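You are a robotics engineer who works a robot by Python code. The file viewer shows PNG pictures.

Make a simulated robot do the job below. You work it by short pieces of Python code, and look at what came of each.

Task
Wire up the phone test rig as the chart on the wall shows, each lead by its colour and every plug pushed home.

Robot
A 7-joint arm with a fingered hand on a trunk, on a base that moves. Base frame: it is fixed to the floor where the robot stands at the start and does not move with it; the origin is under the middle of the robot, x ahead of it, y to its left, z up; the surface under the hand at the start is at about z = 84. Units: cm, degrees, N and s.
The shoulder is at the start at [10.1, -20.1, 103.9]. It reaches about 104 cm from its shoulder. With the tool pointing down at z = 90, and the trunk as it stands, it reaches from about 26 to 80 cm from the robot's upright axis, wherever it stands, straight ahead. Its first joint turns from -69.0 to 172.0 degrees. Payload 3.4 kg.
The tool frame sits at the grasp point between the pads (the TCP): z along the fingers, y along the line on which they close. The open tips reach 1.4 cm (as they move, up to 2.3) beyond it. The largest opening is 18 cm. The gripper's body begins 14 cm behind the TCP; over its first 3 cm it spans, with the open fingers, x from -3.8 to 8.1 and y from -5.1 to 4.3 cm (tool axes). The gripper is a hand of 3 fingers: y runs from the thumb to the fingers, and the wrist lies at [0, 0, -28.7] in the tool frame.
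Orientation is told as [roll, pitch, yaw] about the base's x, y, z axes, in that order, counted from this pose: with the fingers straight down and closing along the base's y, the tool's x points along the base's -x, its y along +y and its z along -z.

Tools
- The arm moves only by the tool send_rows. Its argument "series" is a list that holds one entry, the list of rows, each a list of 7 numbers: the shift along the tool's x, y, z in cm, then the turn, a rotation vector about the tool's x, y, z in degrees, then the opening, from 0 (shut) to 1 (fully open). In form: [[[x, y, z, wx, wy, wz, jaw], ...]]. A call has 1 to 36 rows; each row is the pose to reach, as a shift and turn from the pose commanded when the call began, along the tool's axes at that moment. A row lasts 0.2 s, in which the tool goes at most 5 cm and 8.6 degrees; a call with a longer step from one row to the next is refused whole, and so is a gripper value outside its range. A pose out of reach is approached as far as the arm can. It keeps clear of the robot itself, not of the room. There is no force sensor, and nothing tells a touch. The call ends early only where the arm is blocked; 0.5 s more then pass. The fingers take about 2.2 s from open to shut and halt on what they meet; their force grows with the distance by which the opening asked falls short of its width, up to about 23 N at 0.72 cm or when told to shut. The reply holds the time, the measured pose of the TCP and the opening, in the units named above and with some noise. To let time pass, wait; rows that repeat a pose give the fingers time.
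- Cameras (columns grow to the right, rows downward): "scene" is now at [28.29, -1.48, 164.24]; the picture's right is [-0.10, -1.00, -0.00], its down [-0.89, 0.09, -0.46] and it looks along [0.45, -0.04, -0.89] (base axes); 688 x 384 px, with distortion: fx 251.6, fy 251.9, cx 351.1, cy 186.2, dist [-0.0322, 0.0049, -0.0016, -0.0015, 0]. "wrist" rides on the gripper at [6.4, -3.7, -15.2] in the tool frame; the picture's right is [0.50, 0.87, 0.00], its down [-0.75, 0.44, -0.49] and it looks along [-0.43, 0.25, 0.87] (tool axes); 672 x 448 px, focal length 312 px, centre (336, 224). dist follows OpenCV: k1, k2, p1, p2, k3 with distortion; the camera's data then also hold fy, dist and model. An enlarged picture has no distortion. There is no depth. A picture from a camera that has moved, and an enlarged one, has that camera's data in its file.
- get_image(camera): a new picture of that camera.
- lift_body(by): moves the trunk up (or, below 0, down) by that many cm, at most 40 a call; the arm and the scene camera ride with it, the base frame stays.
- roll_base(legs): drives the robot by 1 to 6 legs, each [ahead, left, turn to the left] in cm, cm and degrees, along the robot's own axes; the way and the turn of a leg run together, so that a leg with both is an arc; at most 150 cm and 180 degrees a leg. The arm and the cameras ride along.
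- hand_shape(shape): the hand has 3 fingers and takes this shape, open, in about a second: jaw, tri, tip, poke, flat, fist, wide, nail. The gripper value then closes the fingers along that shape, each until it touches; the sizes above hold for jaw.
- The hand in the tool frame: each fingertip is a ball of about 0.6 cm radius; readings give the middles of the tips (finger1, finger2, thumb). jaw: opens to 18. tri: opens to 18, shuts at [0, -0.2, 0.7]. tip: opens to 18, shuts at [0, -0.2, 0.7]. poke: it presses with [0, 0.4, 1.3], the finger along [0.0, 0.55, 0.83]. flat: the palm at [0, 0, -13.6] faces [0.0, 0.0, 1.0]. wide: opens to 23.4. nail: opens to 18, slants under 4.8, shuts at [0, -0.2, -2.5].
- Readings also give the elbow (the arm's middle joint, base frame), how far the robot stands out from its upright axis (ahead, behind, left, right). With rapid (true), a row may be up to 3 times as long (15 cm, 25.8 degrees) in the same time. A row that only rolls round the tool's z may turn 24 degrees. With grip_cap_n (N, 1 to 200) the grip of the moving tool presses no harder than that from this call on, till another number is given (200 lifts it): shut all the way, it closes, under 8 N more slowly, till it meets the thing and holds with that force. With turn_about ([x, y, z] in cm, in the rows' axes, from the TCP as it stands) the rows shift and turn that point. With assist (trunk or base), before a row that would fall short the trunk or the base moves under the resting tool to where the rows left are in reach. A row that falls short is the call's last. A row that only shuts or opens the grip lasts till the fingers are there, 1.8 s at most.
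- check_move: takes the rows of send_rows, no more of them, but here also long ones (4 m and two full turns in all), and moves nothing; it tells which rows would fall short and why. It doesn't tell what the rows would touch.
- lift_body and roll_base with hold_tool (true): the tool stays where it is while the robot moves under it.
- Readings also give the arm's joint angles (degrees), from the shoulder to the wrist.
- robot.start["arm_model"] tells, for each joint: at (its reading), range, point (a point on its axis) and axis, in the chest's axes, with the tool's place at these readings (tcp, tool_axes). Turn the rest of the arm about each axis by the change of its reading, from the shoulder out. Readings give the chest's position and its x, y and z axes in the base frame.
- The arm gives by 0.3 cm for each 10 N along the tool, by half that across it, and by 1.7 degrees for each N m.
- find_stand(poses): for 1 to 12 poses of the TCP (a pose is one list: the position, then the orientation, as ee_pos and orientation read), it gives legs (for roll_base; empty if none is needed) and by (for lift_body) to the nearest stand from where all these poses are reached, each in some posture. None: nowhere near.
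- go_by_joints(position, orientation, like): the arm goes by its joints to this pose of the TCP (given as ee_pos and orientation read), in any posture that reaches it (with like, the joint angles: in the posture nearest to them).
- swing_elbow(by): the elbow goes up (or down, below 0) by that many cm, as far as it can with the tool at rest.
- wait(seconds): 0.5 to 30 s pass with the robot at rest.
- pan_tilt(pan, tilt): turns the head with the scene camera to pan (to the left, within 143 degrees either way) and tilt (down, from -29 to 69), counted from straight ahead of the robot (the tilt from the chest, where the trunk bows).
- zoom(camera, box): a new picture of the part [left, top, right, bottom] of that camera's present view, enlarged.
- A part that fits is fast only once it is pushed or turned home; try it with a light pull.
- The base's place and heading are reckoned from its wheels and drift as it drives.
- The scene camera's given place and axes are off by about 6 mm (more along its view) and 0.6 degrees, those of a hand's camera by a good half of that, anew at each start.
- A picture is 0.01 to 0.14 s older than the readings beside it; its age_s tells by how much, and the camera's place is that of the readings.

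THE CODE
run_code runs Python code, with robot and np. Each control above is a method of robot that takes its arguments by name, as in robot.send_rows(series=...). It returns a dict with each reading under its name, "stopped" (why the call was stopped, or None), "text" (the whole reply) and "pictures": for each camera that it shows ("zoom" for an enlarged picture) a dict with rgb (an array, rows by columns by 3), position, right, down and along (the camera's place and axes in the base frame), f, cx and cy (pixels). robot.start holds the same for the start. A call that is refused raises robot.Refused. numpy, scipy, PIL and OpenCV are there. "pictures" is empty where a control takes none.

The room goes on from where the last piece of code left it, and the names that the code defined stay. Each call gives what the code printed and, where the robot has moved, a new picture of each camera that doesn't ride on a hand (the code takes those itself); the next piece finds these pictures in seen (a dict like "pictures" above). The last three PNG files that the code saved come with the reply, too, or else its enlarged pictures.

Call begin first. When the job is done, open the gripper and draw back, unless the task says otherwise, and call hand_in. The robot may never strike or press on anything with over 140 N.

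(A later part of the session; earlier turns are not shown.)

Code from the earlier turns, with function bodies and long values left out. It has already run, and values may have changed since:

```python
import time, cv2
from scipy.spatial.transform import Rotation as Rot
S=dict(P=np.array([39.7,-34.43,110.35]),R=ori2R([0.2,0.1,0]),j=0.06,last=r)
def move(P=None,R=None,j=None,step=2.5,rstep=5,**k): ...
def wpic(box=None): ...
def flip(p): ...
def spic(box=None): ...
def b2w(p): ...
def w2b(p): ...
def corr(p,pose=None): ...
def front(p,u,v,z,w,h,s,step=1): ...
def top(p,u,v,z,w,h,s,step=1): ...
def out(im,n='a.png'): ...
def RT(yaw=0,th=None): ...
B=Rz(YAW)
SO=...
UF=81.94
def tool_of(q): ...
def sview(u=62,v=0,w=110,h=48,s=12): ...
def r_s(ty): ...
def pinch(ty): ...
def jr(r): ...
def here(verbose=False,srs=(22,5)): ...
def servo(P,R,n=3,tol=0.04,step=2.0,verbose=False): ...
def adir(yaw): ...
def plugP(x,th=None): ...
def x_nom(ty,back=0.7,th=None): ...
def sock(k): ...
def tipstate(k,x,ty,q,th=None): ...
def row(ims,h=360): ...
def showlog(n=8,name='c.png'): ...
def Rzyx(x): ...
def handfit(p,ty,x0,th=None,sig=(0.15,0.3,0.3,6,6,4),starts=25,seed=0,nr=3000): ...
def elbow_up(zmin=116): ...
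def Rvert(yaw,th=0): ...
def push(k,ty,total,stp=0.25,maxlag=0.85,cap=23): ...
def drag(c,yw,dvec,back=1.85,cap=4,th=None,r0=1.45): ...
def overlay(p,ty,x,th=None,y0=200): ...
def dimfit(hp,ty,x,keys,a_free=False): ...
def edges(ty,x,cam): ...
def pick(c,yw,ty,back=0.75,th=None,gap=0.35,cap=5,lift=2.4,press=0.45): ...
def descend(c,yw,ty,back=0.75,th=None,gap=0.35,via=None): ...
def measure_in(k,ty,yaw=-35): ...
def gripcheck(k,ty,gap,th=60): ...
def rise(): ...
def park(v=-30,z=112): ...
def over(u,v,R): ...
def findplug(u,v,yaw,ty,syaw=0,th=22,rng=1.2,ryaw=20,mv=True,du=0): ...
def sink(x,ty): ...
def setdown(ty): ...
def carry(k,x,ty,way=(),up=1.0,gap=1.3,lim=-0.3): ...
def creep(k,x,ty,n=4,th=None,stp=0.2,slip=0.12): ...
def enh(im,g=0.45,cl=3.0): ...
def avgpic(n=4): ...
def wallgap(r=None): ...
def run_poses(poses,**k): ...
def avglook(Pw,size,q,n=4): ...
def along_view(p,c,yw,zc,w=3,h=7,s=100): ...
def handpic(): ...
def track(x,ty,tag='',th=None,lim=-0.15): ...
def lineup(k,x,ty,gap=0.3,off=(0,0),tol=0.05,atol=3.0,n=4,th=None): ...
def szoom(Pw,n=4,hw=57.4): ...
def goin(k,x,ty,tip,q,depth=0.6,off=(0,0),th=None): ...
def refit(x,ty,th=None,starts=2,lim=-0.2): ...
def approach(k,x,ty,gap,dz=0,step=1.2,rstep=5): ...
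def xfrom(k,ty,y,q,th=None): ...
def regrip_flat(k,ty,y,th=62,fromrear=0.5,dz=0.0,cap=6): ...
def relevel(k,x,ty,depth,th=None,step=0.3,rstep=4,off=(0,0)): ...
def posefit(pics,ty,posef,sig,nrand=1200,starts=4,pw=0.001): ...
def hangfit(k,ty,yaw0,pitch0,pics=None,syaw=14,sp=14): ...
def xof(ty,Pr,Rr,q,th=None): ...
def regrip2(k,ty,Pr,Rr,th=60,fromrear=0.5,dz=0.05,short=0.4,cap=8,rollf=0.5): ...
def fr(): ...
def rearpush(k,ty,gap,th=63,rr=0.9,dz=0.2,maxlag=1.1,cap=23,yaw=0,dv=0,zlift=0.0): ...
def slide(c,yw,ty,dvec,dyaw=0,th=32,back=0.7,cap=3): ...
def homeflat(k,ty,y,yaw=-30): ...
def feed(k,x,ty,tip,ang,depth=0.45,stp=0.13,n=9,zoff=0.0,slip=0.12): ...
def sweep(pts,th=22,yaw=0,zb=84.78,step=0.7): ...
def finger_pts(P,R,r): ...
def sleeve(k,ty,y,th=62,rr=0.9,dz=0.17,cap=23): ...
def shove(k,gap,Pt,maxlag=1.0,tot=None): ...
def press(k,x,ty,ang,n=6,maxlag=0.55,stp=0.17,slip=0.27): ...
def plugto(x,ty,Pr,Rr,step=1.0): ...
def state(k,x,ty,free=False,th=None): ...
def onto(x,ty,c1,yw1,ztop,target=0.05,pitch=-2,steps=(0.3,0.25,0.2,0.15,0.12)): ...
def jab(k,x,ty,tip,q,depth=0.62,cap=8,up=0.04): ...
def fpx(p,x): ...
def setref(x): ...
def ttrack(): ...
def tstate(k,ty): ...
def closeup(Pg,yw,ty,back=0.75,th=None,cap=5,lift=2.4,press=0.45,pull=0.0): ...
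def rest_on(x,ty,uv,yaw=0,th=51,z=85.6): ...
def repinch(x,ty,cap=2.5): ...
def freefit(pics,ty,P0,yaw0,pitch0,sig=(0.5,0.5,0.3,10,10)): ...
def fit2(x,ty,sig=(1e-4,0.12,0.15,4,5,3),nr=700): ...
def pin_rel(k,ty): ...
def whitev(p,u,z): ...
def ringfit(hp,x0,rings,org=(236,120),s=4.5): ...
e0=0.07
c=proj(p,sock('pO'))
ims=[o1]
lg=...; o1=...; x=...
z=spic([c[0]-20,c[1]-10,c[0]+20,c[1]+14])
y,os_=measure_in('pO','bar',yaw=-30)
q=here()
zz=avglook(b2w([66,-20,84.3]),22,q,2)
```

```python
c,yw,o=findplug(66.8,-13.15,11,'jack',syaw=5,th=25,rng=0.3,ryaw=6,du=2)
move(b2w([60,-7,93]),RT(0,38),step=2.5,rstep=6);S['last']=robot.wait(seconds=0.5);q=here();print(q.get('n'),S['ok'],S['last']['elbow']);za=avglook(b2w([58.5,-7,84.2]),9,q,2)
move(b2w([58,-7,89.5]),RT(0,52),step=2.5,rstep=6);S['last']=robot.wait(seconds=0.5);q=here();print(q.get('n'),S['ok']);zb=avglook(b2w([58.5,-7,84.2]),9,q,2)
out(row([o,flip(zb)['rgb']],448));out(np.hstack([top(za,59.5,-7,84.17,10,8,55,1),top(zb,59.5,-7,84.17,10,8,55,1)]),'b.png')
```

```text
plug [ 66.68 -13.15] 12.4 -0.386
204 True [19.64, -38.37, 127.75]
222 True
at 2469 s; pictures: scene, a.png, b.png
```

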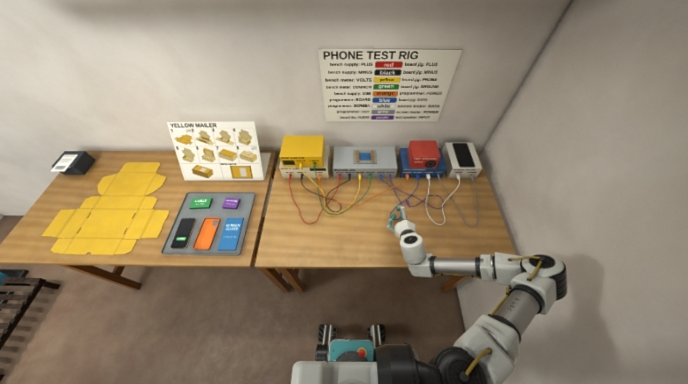

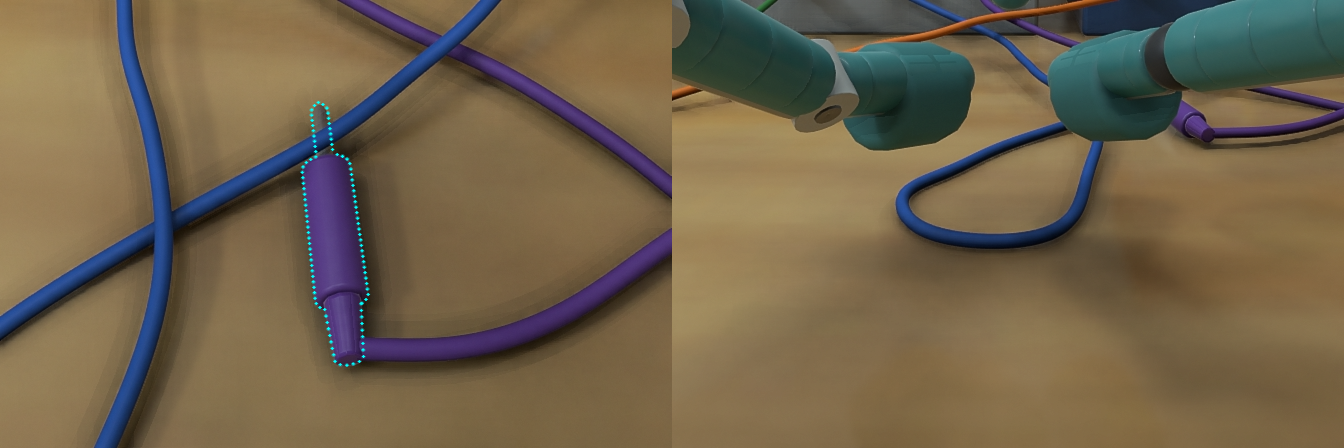

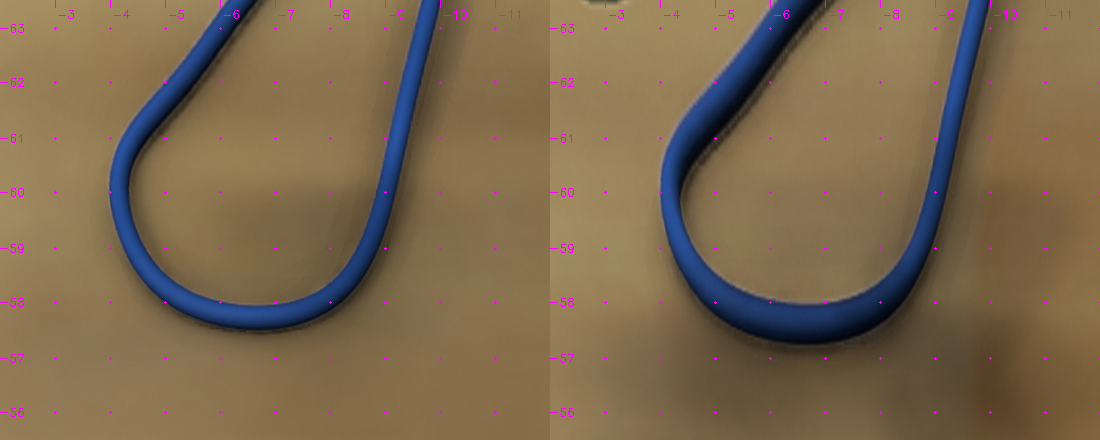

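```python
move(b2w([63,-12,93]),RT(10,45),step=2.5,rstep=6)
Pg,Rg=descend(c,yw,'jack');x0=x_nom('jack',0.75);x0[2]-=0.55;hp=handpic();xo,res=handfit(hp,'jack',x0,sig=(1e-4,0.2,0.15,5,1.5,1),starts=4,nr=1000);print('open',xo-x0,round(res[0][0],3),S['ok'])
out(row([overlay(hp,'jack',xo),flip(corr(wpic([186,100,486,300])))['rgb']],448))
```

```text
open [-0.    0.09 -0.08  0.21  0.32] -0.444 True
at 2477 s; pictures: scene, a.png
```

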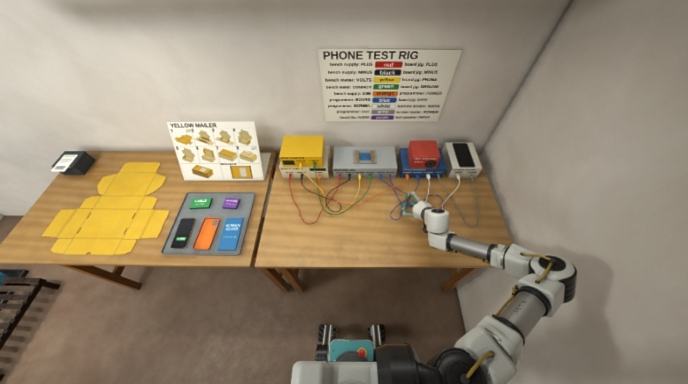

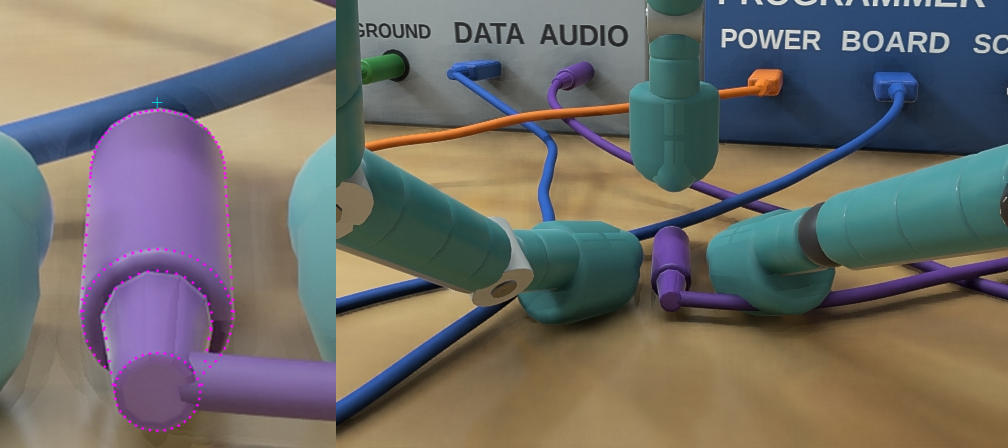

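```python
x,o2=closeup(Pg,yw,'jack',cap=2.5,lift=1.2,pull=1.7)
R1=RT(12,48);move(b2w([60.5,-11.5,86.0])-R1@pinch('jack'),R1,step=1.1,rstep=6);handpic()
R1=RT(8,50);move(b2w([56.6,-6.9,86.0])-R1@pinch('jack'),R1,step=1.1,rstep=6);handpic()
rest_on(x,'jack',(56.6,-6.8),yaw=8);hp=handpic();print(fr())
out(row([o2,hp['rgb'][:,130:540],flip(corr(wpic([136,40,536,307])))['rgb']],448));showlog(6)
```

```text
closed [ 0.08 -0.28 -0.15] [1.17 0.69 1.03] 1.24
lifted 2484.9 x [-0.41  0.02 -1.17  0.49 -2.04] -0.284 [1.1  0.69 1.05] 1.16
over step [-0.03  0.09 -0.01]
[1.01 0.69 1.13]
at 2490 s; pictures: scene, a.png, c.png
```

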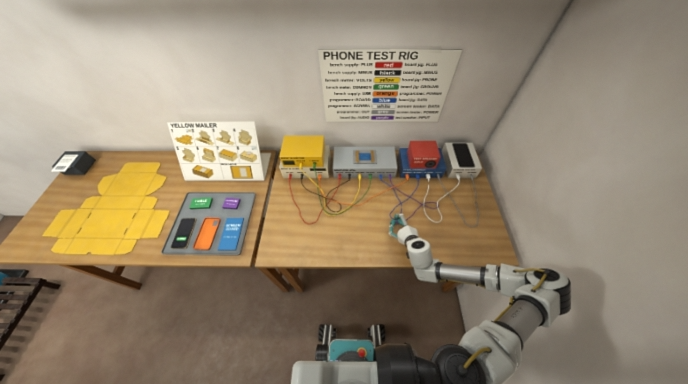

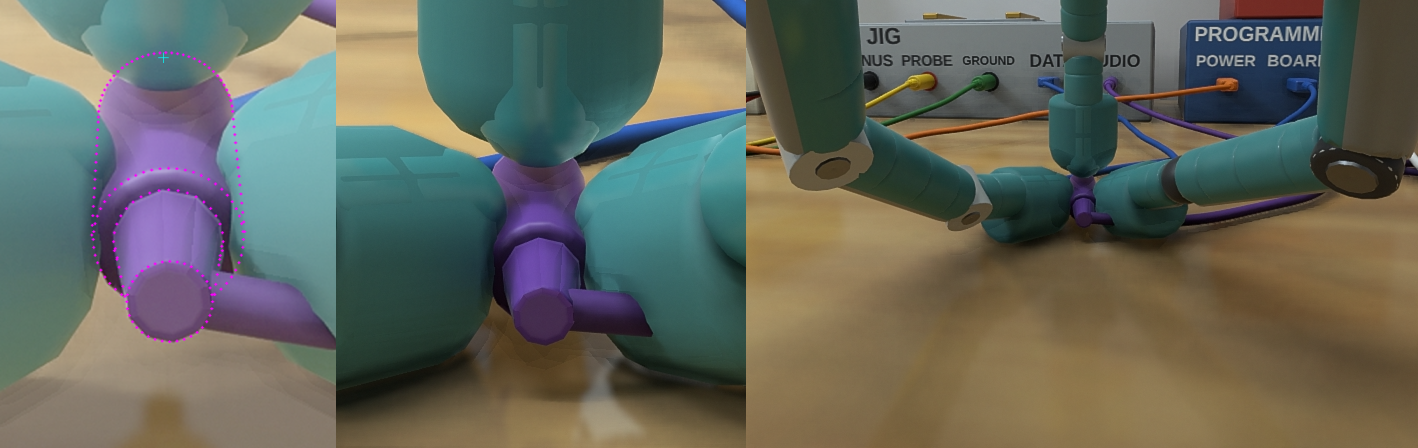

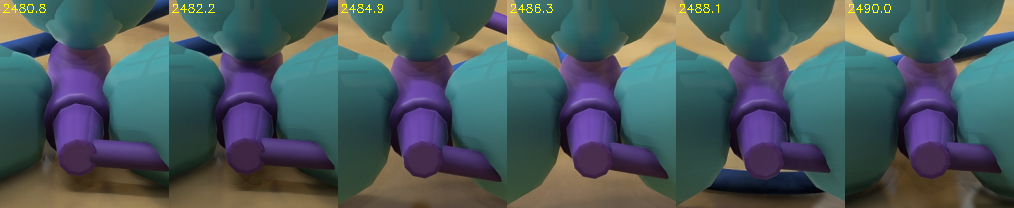

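```python
move(S['P']-[0,0,0.15]);move(j=jr(r_s('jack')+0.3));S['last']=robot.wait(seconds=0.5);handpic();move(S['P']+[0,0,3],step=1.0)
move(b2w([56.5,-7,90.5]),RT(18,48),j=jr(2.0),step=1.5,rstep=6);S['last']=robot.wait(seconds=0.5);q=here();print(q.get('n'));pa=flip(avglook(b2w([57.6,-6.8,84.7]),7,q,2))
move(b2w([59,-6,94]),RT(-12,30),step=2,rstep=7);S['last']=robot.wait(seconds=0.5);q=here();print(q.get('n'));zb=avglook(b2w([57.6,-6.8,84.7]),7,q,2);pb=flip(zb)
out(row([pa['rgb'],enh(top(zb,58,-7.5,84.5,9,8,60,1),.7,1.5)],480));out(sview(66,-22,60,36,16),'b.png')
```

```text
96
178
at 2497 s; pictures: scene, a.png, b.png
```

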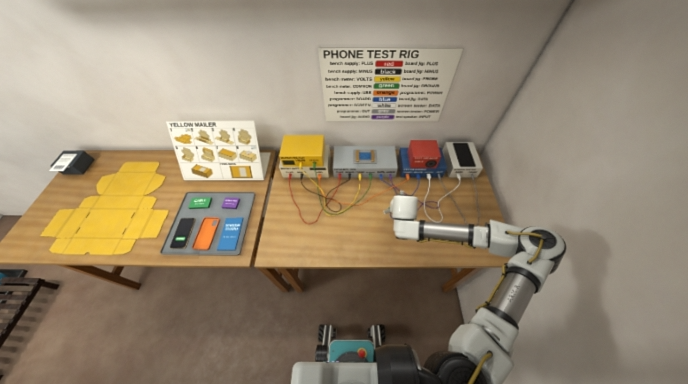

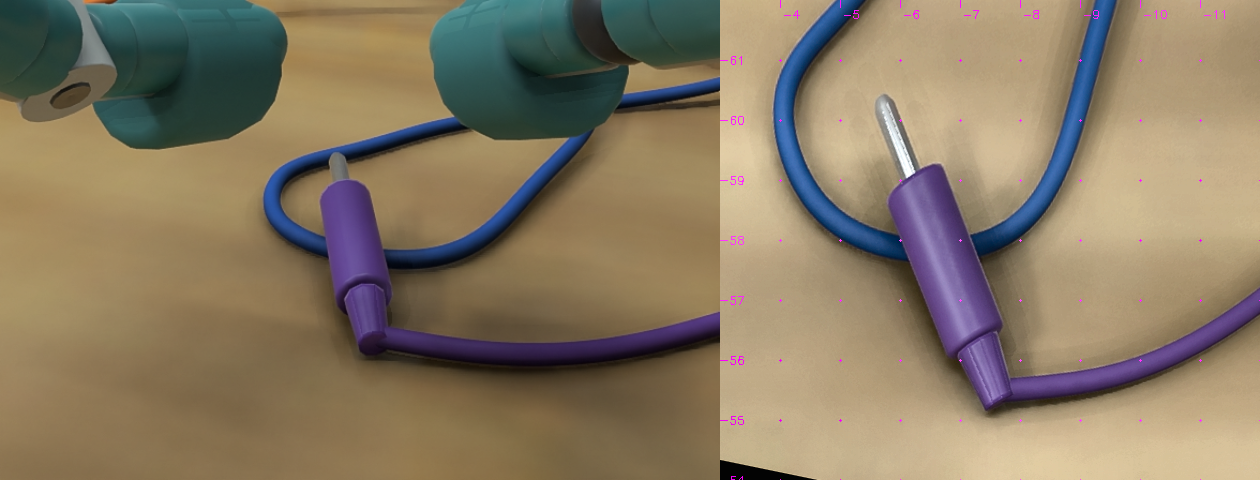

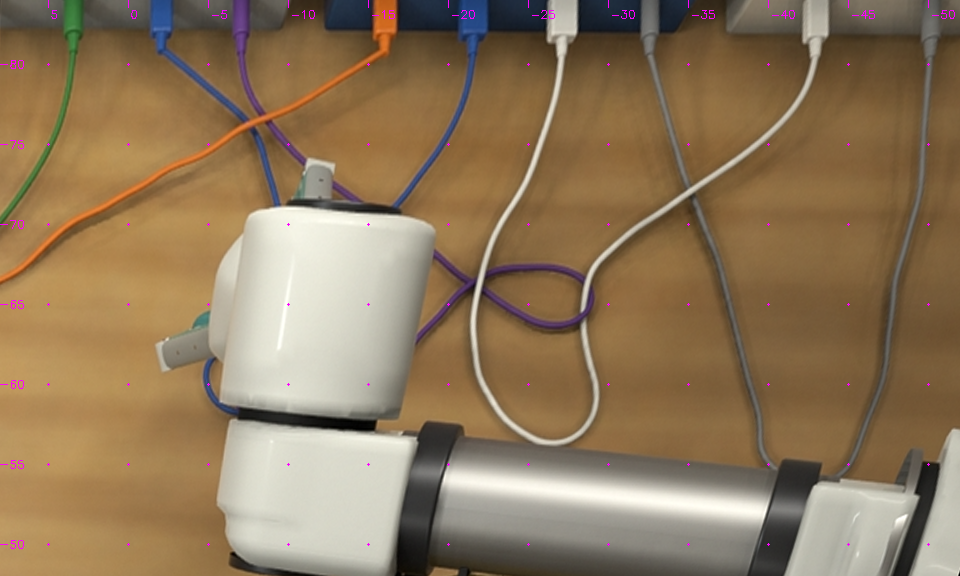

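```python
(Pr,Rr),os_=freefit([pa,pb],'jack',(57.45,-6.75,84.8),21,8,sig=(0.4,0.4,0.3,6,10))
e=Rot.from_matrix(B.T@Rr).as_euler('ZYX',degrees=True);pp=Pr+Rr@[0.55,0,0];print('axis at pinch',w2b(pp))
out(row(os_,448))
```

```text
centre [57.56 -6.73 84.6 ] yaw,pitch [25.76  9.68] -0.45
axis at pinch [56.89 -7.05 84.47]
at 2497 s; pictures: a.png
```

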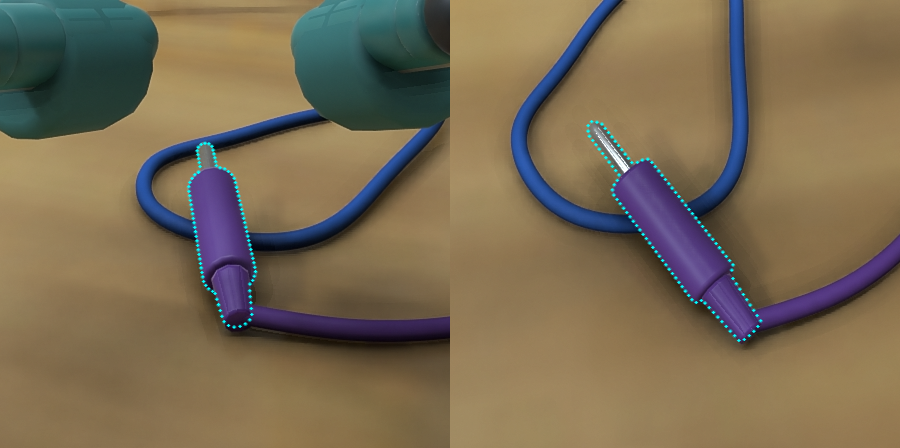

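```python
hy=e[0]-5;R=RT(hy,52);Pg=np.r_[pp[:2],84.67]-R@pinch('jack')
move(Pg+[0,0,5],R,j=jr(r_s('jack')+0.22),step=2,rstep=7);move(Pg+[0,0,1.8],step=1.5);servo(Pg+[0,0,1.8],R,n=1);move(S['P']-[0,0,1.3],step=0.7);q=servo(Pg+[0,0,0.5],R,n=1)
x0=xof('jack',Pr,Rr,q);hp=avgpic(2);xo,res=handfit(hp,'jack',x0,sig=(1e-4,0.15,0.15,3,3),starts=4,nr=1000);print('open',xo,xo-x0,round(res[0][0],2),wallgap(),q.get('n'),S['ok'])
out(row([overlay(hp,'jack',xo),flip(corr(wpic([186,100,486,300])))['rgb']],448))
```

```text
open [-0.57 -0.07 -1.64  5.47  4.71] [-0.   -0.01 -0.07  0.63  1.92] -0.49 13.197172900827027 98 True
at 2504 s; pictures: scene, a.png
```

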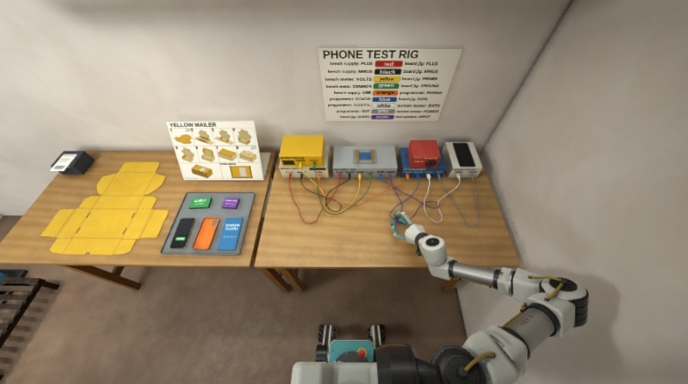

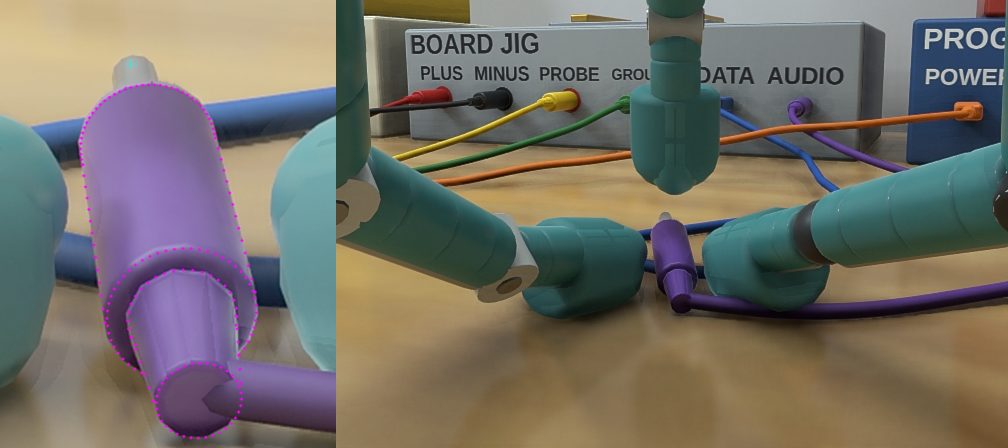

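```python
R=RT(hy,43);pc=S['P']+S['R']@pinch('jack')+0.08*adir(hy);Rn=R@RT(hy,52).T@S['R'];move(pc-Rn@pinch('jack'),Rn,rstep=3)
Pg=np.r_[(pp+0.08*adir(hy))[:2],84.67]-R@pinch('jack');q=servo(Pg+[0,0,0.5],R,n=1)
move(S['P']-[0,0,0.55],step=0.5);move(j=jr(r_s('jack')+0.12),grip_cap_n=2);move(S['P']-[0,0,0.3],step=0.3);S['last']=robot.wait(seconds=0.5);q=here();Pt,Rt=tool_of(q);print('pinch',w2b(Pt+Rt@pinch('jack')),fr())
x0=np.array([-0.5,-0.05,-0.9,5,6]);hp=avgpic(2);x1,res=handfit(hp,'jack',x0,sig=(1e-4,0.12,0.25,4,9),starts=5,nr=1500);print(x1,res[0][0],sink(x1,'jack'),tipstate('kI',x1,'jack',q)[1])
out(row([overlay(hp,'jack',x1,y0=150),flip(corr(wpic([186,100,486,300])))['rgb']],500))
```

```text
pinch [57.11 -7.08 84.72] [1.29 1.33 1.43]
[-0.5   0.09 -0.92  3.9   1.13] -0.30089224649114876 0.02864467125955683 [24.52 -0.86  0.26]
at 2509 s; pictures: scene, a.png
```

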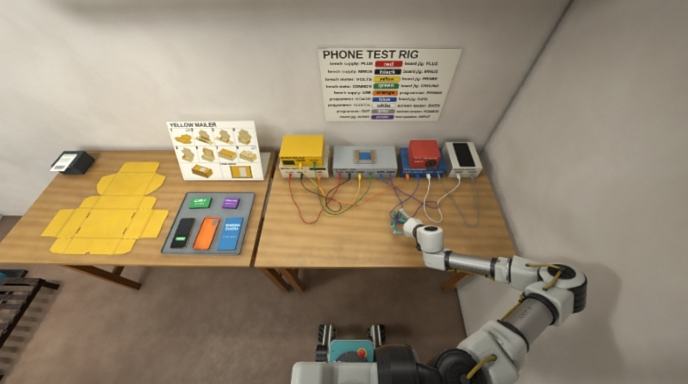

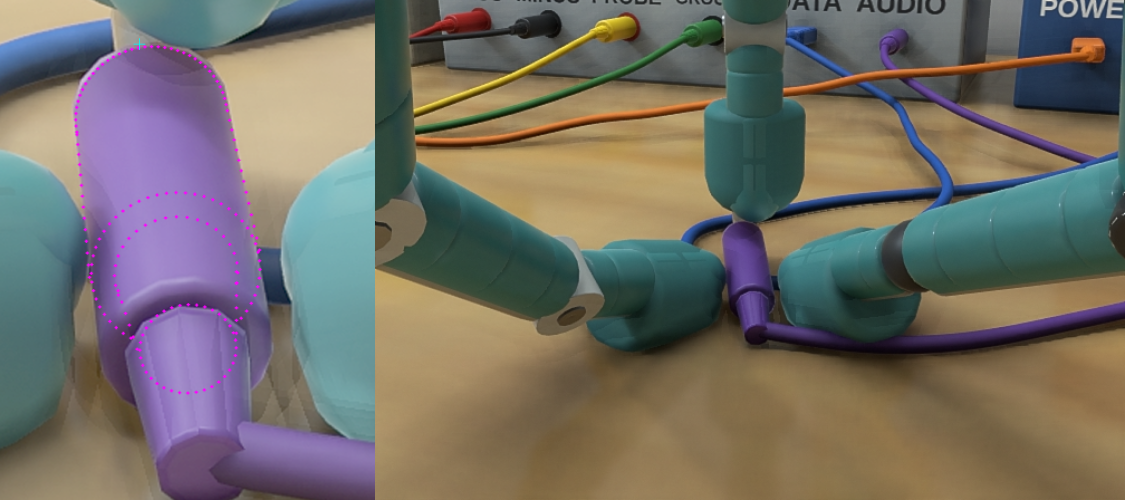

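```python
move(S['P']+[0,0,-0.2]+b2w([0,0.07,0]),step=0.3);move(j=jr(r_s('jack')+0.04));S['last']=robot.wait(seconds=0.7);q=here();Pt,Rt=tool_of(q);print('pinch',w2b(Pt+Rt@pinch('jack')),fr(),w2b(S['P']-Pt))
x0=np.array([-0.7,0.0,-1.1,4,9]);hp=avgpic(2);x1,res=handfit(hp,'jack',x0,sig=(1e-4,0.12,0.25,4,8),starts=6,nr=2000);print(x1,res[0][0],sink(x1,'jack'),tipstate('kI',x1,'jack',q)[1])
out(row([overlay(hp,'jack',x1,y0=150),flip(corr(wpic([186,100,486,300])))['rgb']],500))
```

```text
pinch [57.07 -7.11 84.74] [1.26 1.33 1.32] [-0.06  0.27 -0.33]
[-0.7  -0.05 -1.31  5.84 13.46] -0.4049278705419754 -0.230691784404635 [26.38 11.54  0.18]
at 2511 s; pictures: scene, a.png
```

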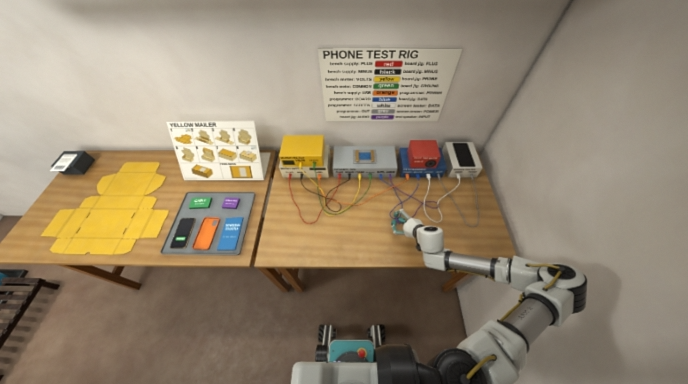

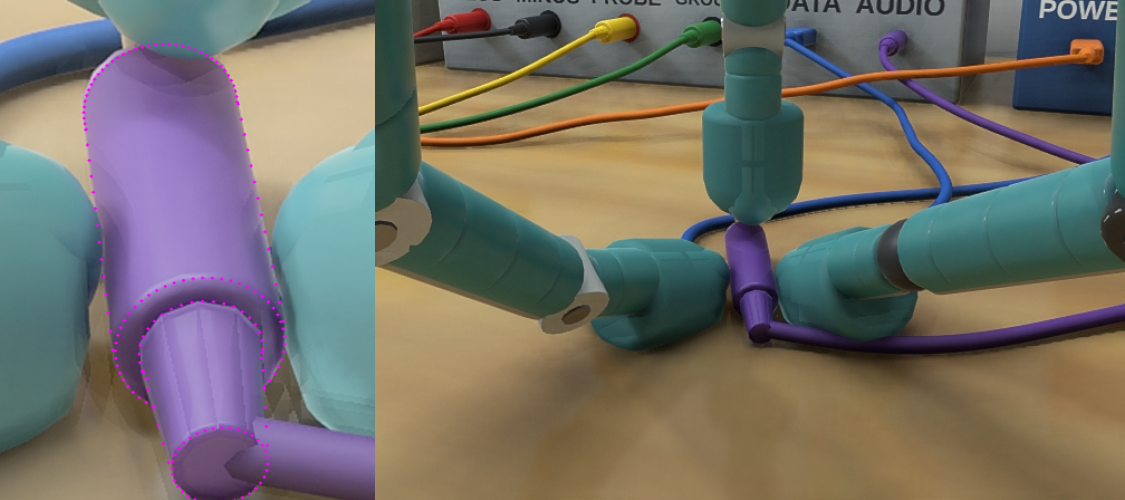

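```python
print('rear',w2b(Pt+Rt@plugP(x1)))
move(S['P']+[0,0,0.15]);move(j=0,grip_cap_n=2.5);S['last']=robot.wait(seconds=0.6);handpic()
move(S['P']+[0,0,0.8],step=0.4);handpic();move(S['P']+b2w([0.55,-0.85,0]),step=0.5);handpic();move(S['P']-[0,0,0.5],step=0.3);handpic()
move(j=jr(r_s('jack')+0.3));S['last']=robot.wait(seconds=0.5);handpic();move(S['P']+[0,0,3],step=1.0)
move(b2w([57,-7.5,90.5]),RT(22,48),j=jr(2.0),step=1.5,rstep=6);S['last']=robot.wait(seconds=0.5);q=here();print(q.get('n'));pa=flip(avglook(b2w([58,-7.5,84.7]),7,q,2))
move(b2w([59.5,-6.5,94]),RT(-12,30),step=2,rstep=7);S['last']=robot.wait(seconds=0.5);q=here();print(q.get('n'));zb=avglook(b2w([58,-7.5,84.7]),7,q,2);pb=flip(zb)
out(row([pa['rgb'],enh(top(zb,58,-7.5,84.3,9,8,60,1),.7,1.5)],480));showlog(5)
```

```text
rear [56.38 -7.42 84.4 ]
88
177
at 2523 s; pictures: scene, a.png, c.png
```

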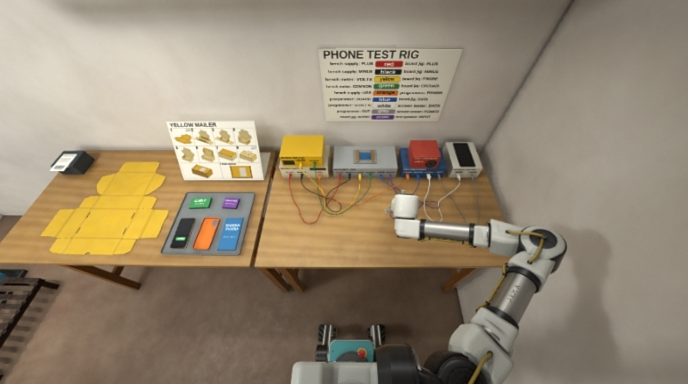

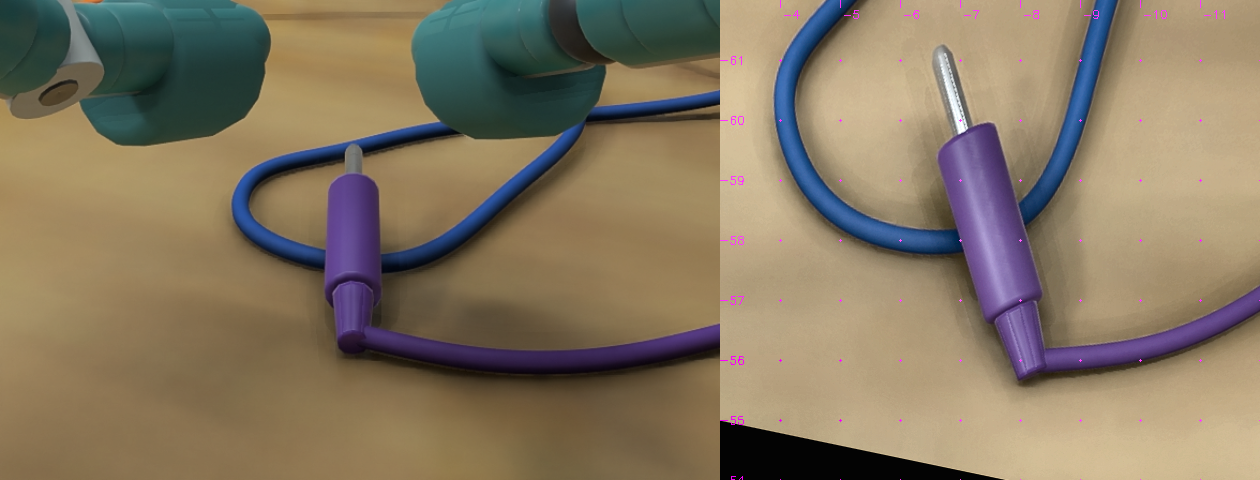

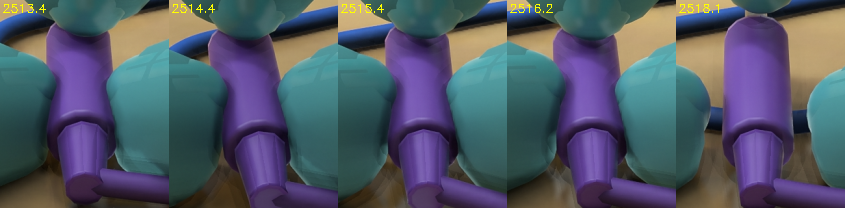

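```python
(Pr,Rr),os_=freefit([pa,pb],'jack',(58.0,-7.5,84.7),21,12,sig=(0.4,0.4,0.3,6,8))
e=Rot.from_matrix(B.T@Rr).as_euler('ZYX',degrees=True);pp=Pr+Rr@[0.5,0,0];print('rear',w2b(Pr),'axis at pinch',w2b(pp))
hy=e[0];R=RT(hy,44);Pg=np.r_[pp[:2],84.67]-R@pinch('jack')
move(Pg+[0,0,5],R,j=jr(r_s('jack')+0.2),step=2,rstep=7);move(Pg+[0,0,1.8],step=1.5);servo(Pg+[0,0,1.8],R,n=1);move(S['P']-[0,0,1.3],step=0.7);q=servo(Pg+[0,0,0.5],R,n=2)
x0=xof('jack',Pr,Rr,q);hp=avgpic(2);xo,res=handfit(hp,'jack',x0,sig=(1e-4,0.15,0.15,3,3),starts=4,nr=1000);print('open',xo,xo-x0,round(res[0][0],2),wallgap(),q.get('n'),S['ok']);o1=overlay(hp,'jack',xo)
move(S['P']-[0,0,0.55],step=0.5);move(S['P']-[0,0,0.3],step=0.3,grip_cap_n=2);S['last']=robot.wait(seconds=0.5);q=here();Pt,Rt=tool_of(q);print('pinch',w2b(Pt+Rt@pinch('jack')),fr(),w2b(S['P']-Pt))
x0=xo.copy();x0[2]+=0.6;hp=avgpic(2);x1,res=handfit(hp,'jack',x0,sig=(1e-4,0.12,0.25,4,9),starts=6,nr=2000);print(x1,res[0][0],sink(x1,'jack'),tipstate('kI',x1,'jack',q)[1])
out(row([os_[1],o1,overlay(hp,'jack',x1,y0=150)],500));out(flip(corr(wpic([186,100,486,300])))['rgb'],'b.png')
```

```text
centre [57.96 -7.42 84.68] yaw,pitch [21.23 12.96] -0.44
rear [56.77 -7.88 84.39] axis at pinch [57.23 -7.71 84.5 ]
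open [-0.36 -0.   -1.81  0.32 14.82] [-0.   -0.02 -0.02  0.29  0.52] -0.47 13.497172900827024 108 True
pinch [57.28 -7.76 84.73] [1.52 1.47 1.34] [ 0.05  0.12 -0.1 ]
[-0.36  0.05 -1.36  0.49 15.1 ] -0.43256990505590553 -0.26285061945190624 [21.7  13.95 -0.03]
at 2533 s; pictures: scene, a.png, b.png
```

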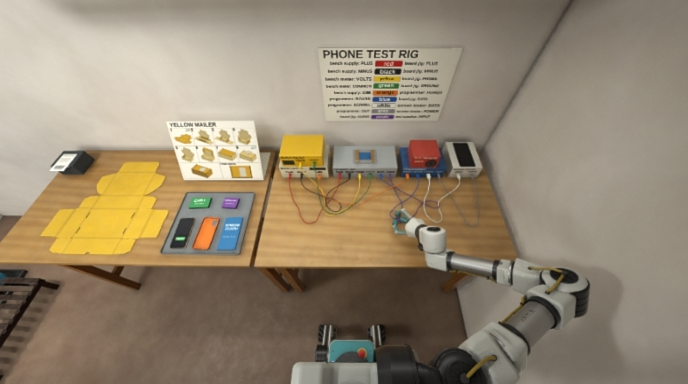

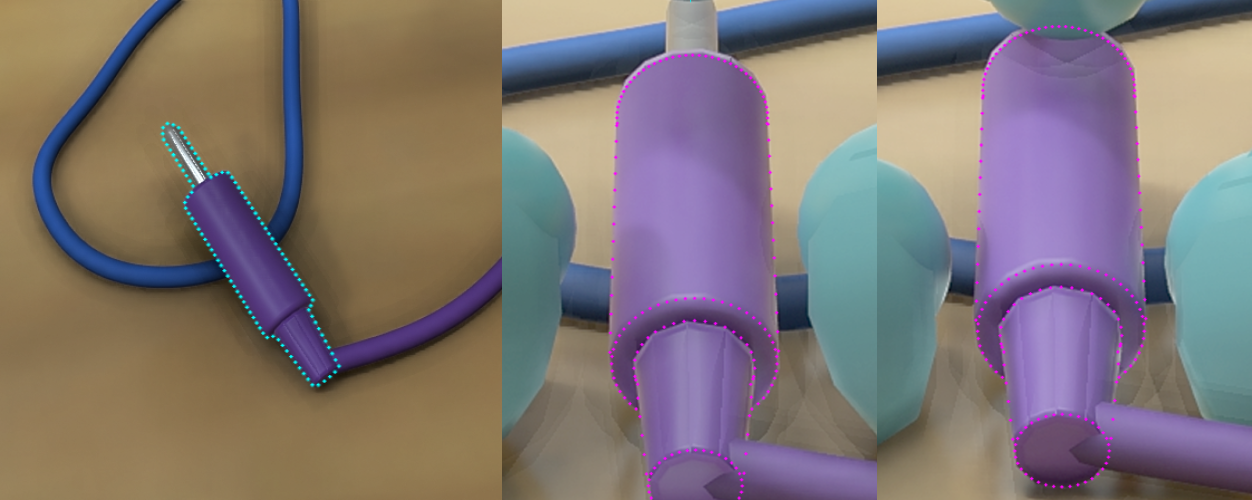

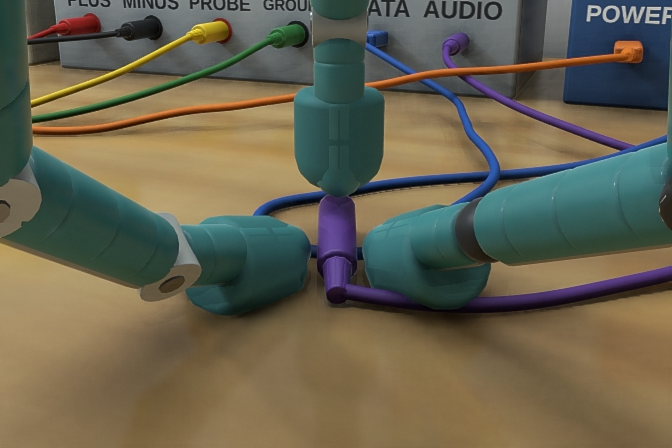

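```python
move(S['P']+[0,0,-0.15]);move(j=jr(r_s('jack')+0.07));S['last']=robot.wait(seconds=0.7);q=here();Pt,Rt=tool_of(q);print('pinch',w2b(Pt+Rt@pinch('jack')),fr(),w2b(S['P']-Pt))
x0=np.array([-0.36,0.03,-1.1,0.5,7]);hp=avgpic(2);x1,res=handfit(hp,'jack',x0,sig=(1e-4,0.12,0.25,3,9),starts=6,nr=2500);print(x1,res[0][0],sink(x1,'jack'),tipstate('kI',x1,'jack',q)[1])
out(row([overlay(hp,'jack',x1,y0=150),flip(corr(wpic([186,100,486,300])))['rgb']],500))
```

```text
pinch [57.39 -7.85 84.56] [1.16 1.21 1.07] [-0.05  0.22 -0.08]
[-0.36  0.09 -1.    1.38  7.2 ] -0.36970836444890565 0.012481979085297246 [22.56  6.11  0.01]
at 2535 s; pictures: scene, a.png
```

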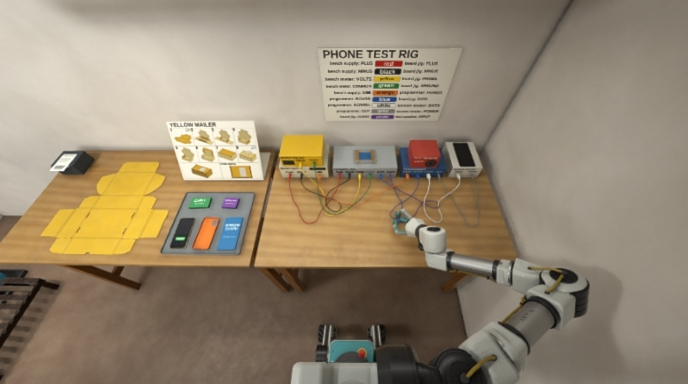

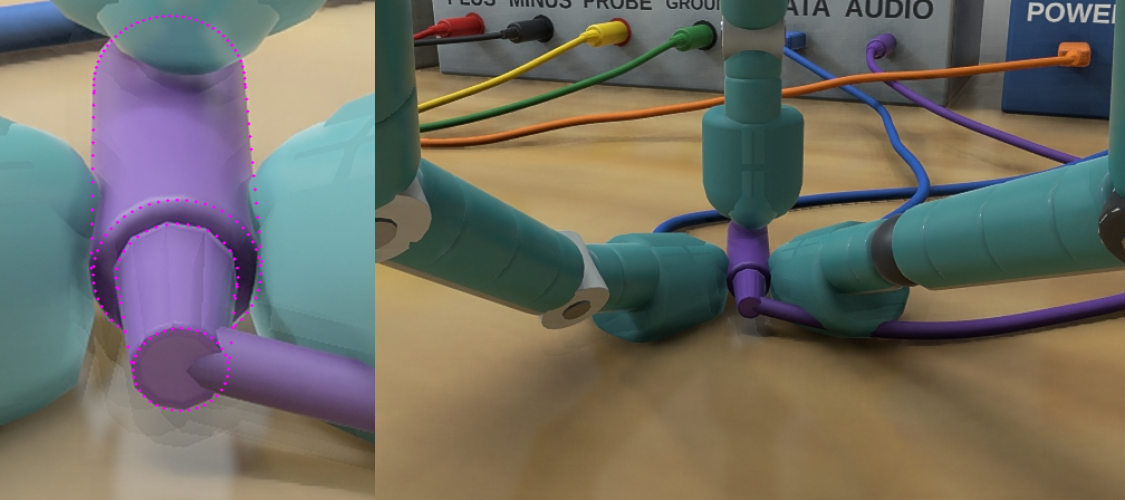

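```python
move(j=jr(r_s('jack')+0.25));S['last']=robot.wait(seconds=0.5)
R=RT(hy,37);pc=S['P']+S['R']@pinch('jack')+b2w([-0.08,0,0.1]);Rn=R@RT(hy,44).T@S['R'];move(pc-Rn@pinch('jack'),Rn,rstep=3);handpic()
move(S['P']+[0,0,-0.1]);move(j=jr(r_s('jack')+0.07));S['last']=robot.wait(seconds=0.7);q=here();Pt,Rt=tool_of(q);print('pinch',w2b(Pt+Rt@pinch('jack')),fr(),w2b(S['P']-Pt))
x0=np.array([-0.36,0.06,-0.9,1,3]);hp=avgpic(2);x1,res=handfit(hp,'jack',x0,sig=(1e-4,0.12,0.25,3,9),starts=6,nr=2500);print(x1,res[0][0],sink(x1,'jack'),tipstate('kI',x1,'jack',q)[1])
out(row([overlay(hp,'jack',x1,y0=150),flip(corr(wpic([186,100,486,300])))['rgb']],500));showlog(4)
```

```text
pinch [57.29 -7.77 84.62] [1.29 1.31 1.12] [-0.04  0.14 -0.14]
[-0.36  0.11 -0.71 -2.75 -0.51] -0.3082085403650684 0.22865314394571212 [18.59 -8.49 -0.42]
at 2539 s; pictures: scene, a.png, c.png
```

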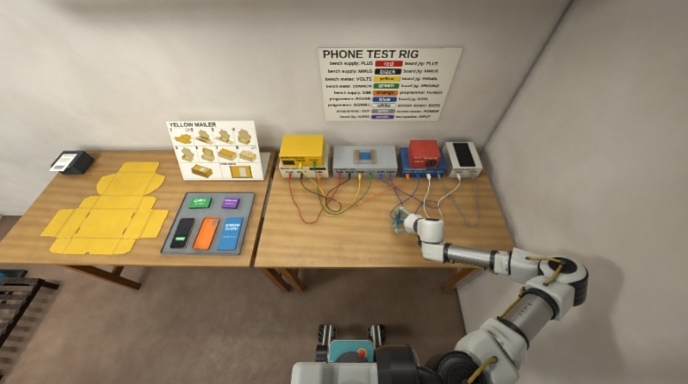

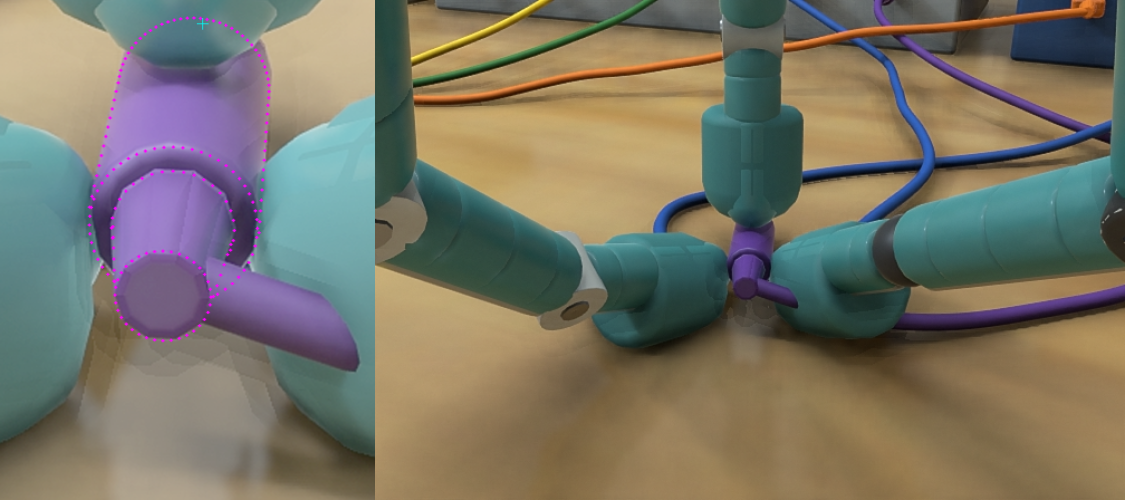

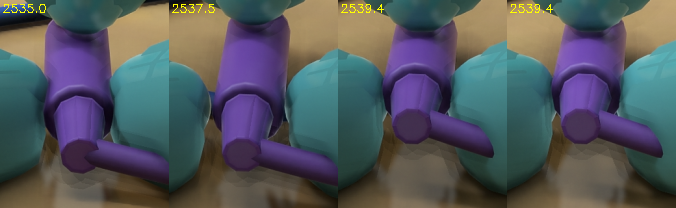

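```python
move(j=0,grip_cap_n=2.5);S['last']=robot.wait(seconds=0.7);x,o0=fit2(x1,'jack',sig=(1e-4,0.12,0.15,4,6))
R=RT(hy,46);pc=S['P']+S['R']@pinch('jack')+[0,0,1.3];Rn=R@RT(hy,37).T@S['R'];move(pc-Rn@pinch('jack'),Rn,step=0.4,rstep=3);handpic()
R=RT(hy,55);pc=S['P']+S['R']@pinch('jack')+b2w([0.5,-0.5,1.0]);Rn=R@RT(hy,46).T@S['R'];move(pc-Rn@pinch('jack'),Rn,step=0.6,rstep=4);S['last']=robot.wait(seconds=0.5)
x0=x.copy();x0[4]=-9;x0[2]=-0.68;x,o1=fit2(x0,'jack',sig=(1e-4,0.12,0.18,5,10),nr=2500)
out(row([o0,o1],600));showlog(5)
```

```text
2540.7 [-0.36  0.07 -0.66 -3.22 -0.01] -0.32 sink 0.28 [1.15 1.19 1.12]
2543.9 [ -0.36   0.01  -0.62  -3.28 -11.24] -0.31 sink 0.2 [1.06 0.85 1.17]
at 2544 s; pictures: scene, a.png, c.png
```

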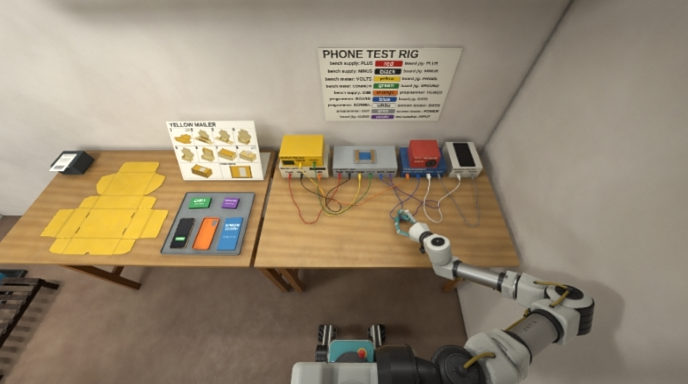

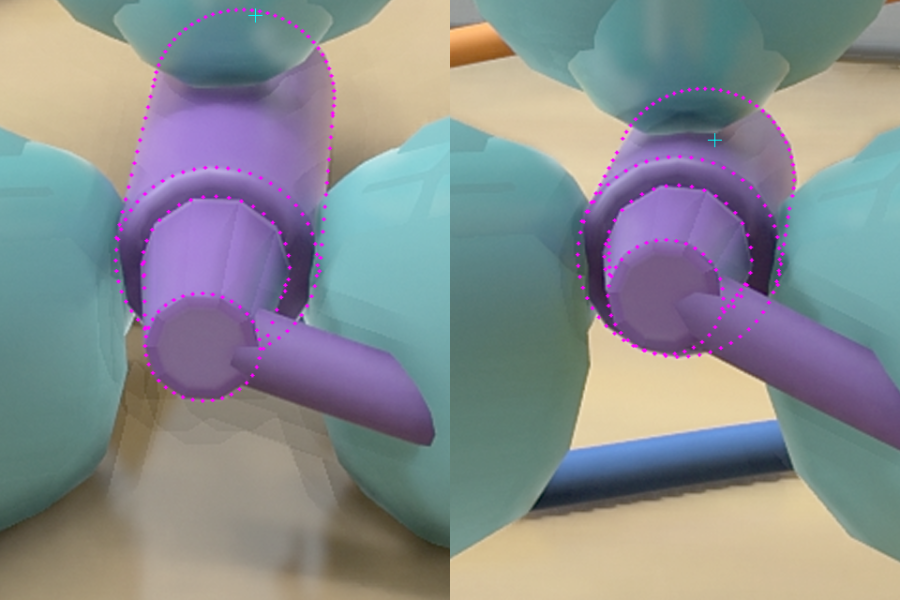

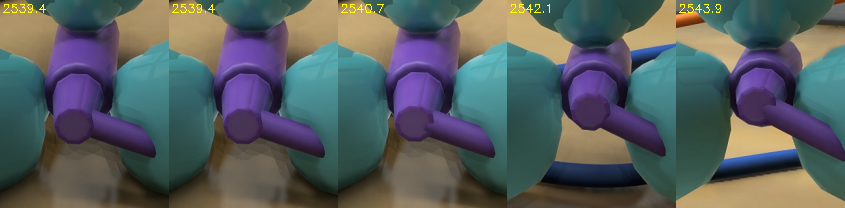

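```python
R1=RT(10,57);move(b2w([65,-14,91])-R1@pinch('jack'),R1,step=1.6,rstep=4);handpic()
R1=RT(2,59);move(b2w([73.5,-17.5,93.0])-R1@pinch('jack'),R1,step=1.6,rstep=4);S['last']=robot.wait(seconds=0.5);x,o0=fit2(x,'jack',sig=(1e-4,0.12,0.15,5,6),nr=1200)
q=here();print(q.get('n'),S['ok'],wallgap());za=avglook(sock('kI'),4,q,2);wa=flip(q)['rgb']
move(S['P']+b2w([1.5,-3.0,1.8]),step=1.2);S['last']=robot.wait(seconds=0.5);q=here();print(q.get('n'));zb=avglook(sock('kI'),4,q,2)
out(row([o0,wa],448));out(np.hstack([front(z_,UF,*SO['kI'],2.4,2.4,200,0.2) for z_ in (za,zb)]),'b.png');print(w2b(za['position']),w2b(zb['position']))
```

```text
2548.2 [ -0.36   0.02  -0.62  -3.48 -11.52] -0.3 sink 0.2 [1.06 0.85 1.17]
138 True 15.78828448061229
167
[ 56.38 -18.22  95.13] [ 57.75 -21.15  96.87]
at 2550 s; pictures: scene, a.png, b.png
```

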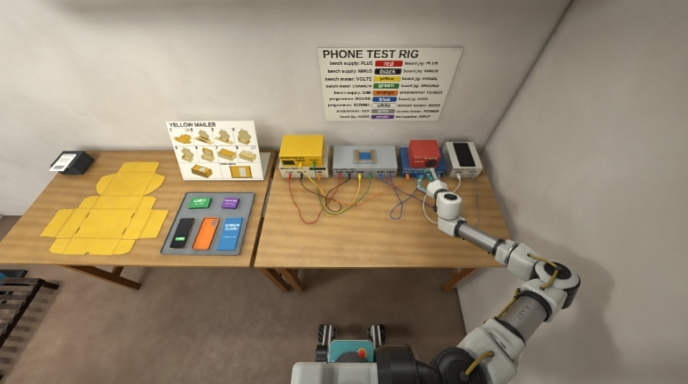

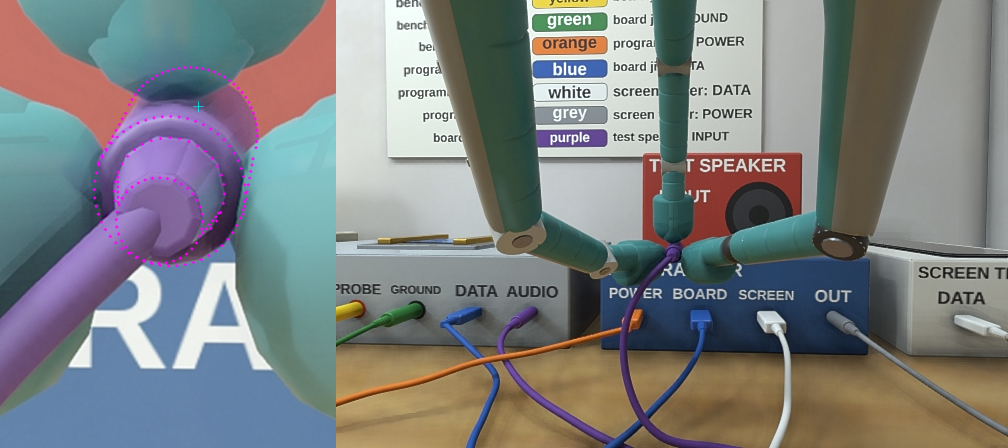

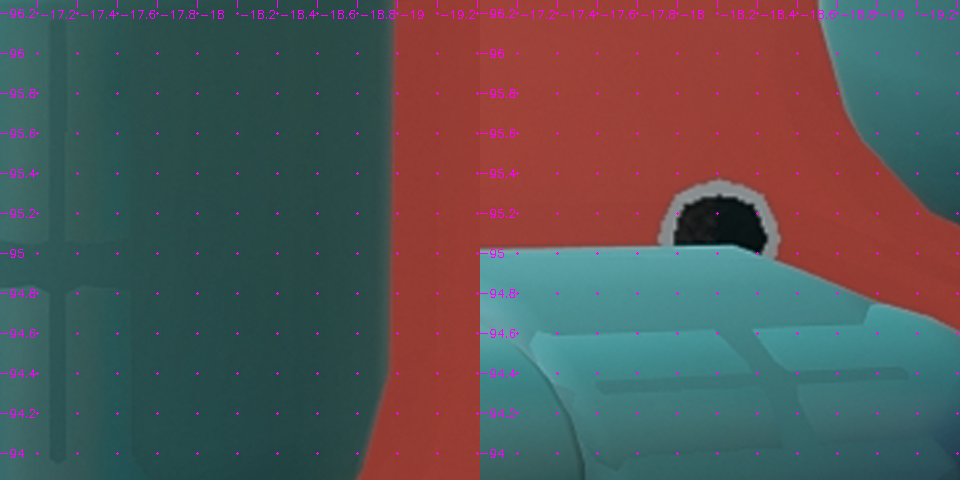

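```python
move(S['P']+b2w([0,6.0,-1.5]),step=1.5);S['last']=robot.wait(seconds=0.5);q=here();print(q.get('n'));zc=avglook(sock('kI'),4,q,2);print(w2b(zc['position']))
f1=front(zc,UF,*SO['kI'],2.4,2.4,200,0.2)
x,o0=fit2(x,'jack',sig=(1e-4,0.1,0.12,4,4),nr=900)
approach('kI',x,'jack',1.5,step=1.0,rstep=3);S['last']=robot.wait(seconds=0.5);x,tip,ang,o1=state('kI',x,'jack');print(wallgap())
hp=avgpic(4);im=enh(hp['rgb'],0.6,2.0)
out(row([f1,o1],480),'b.png');out(cv2.resize(im[120:320,236:436],None,fx=4.5,fy=4.5,interpolation=cv2.INTER_CUBIC))
```

```text
142
[ 57.92 -15.21  95.46]
2552.1 [ -0.36   0.02  -0.6   -3.83 -13.98] -0.28 sink 0.19 [1.06 0.85 1.17]
2554.5 tip [-1.62  0.03 -0.08] ang [-0.   -0.62 -0.03] x [ -0.36   0.02  -0.6   -3.59 -14.61] -0.29 cmd-true [0.12 0.08 0.12] [1.06 0.85 1.17]
16.79717290082703
at 2555 s; pictures: scene, b.png, a.png
```

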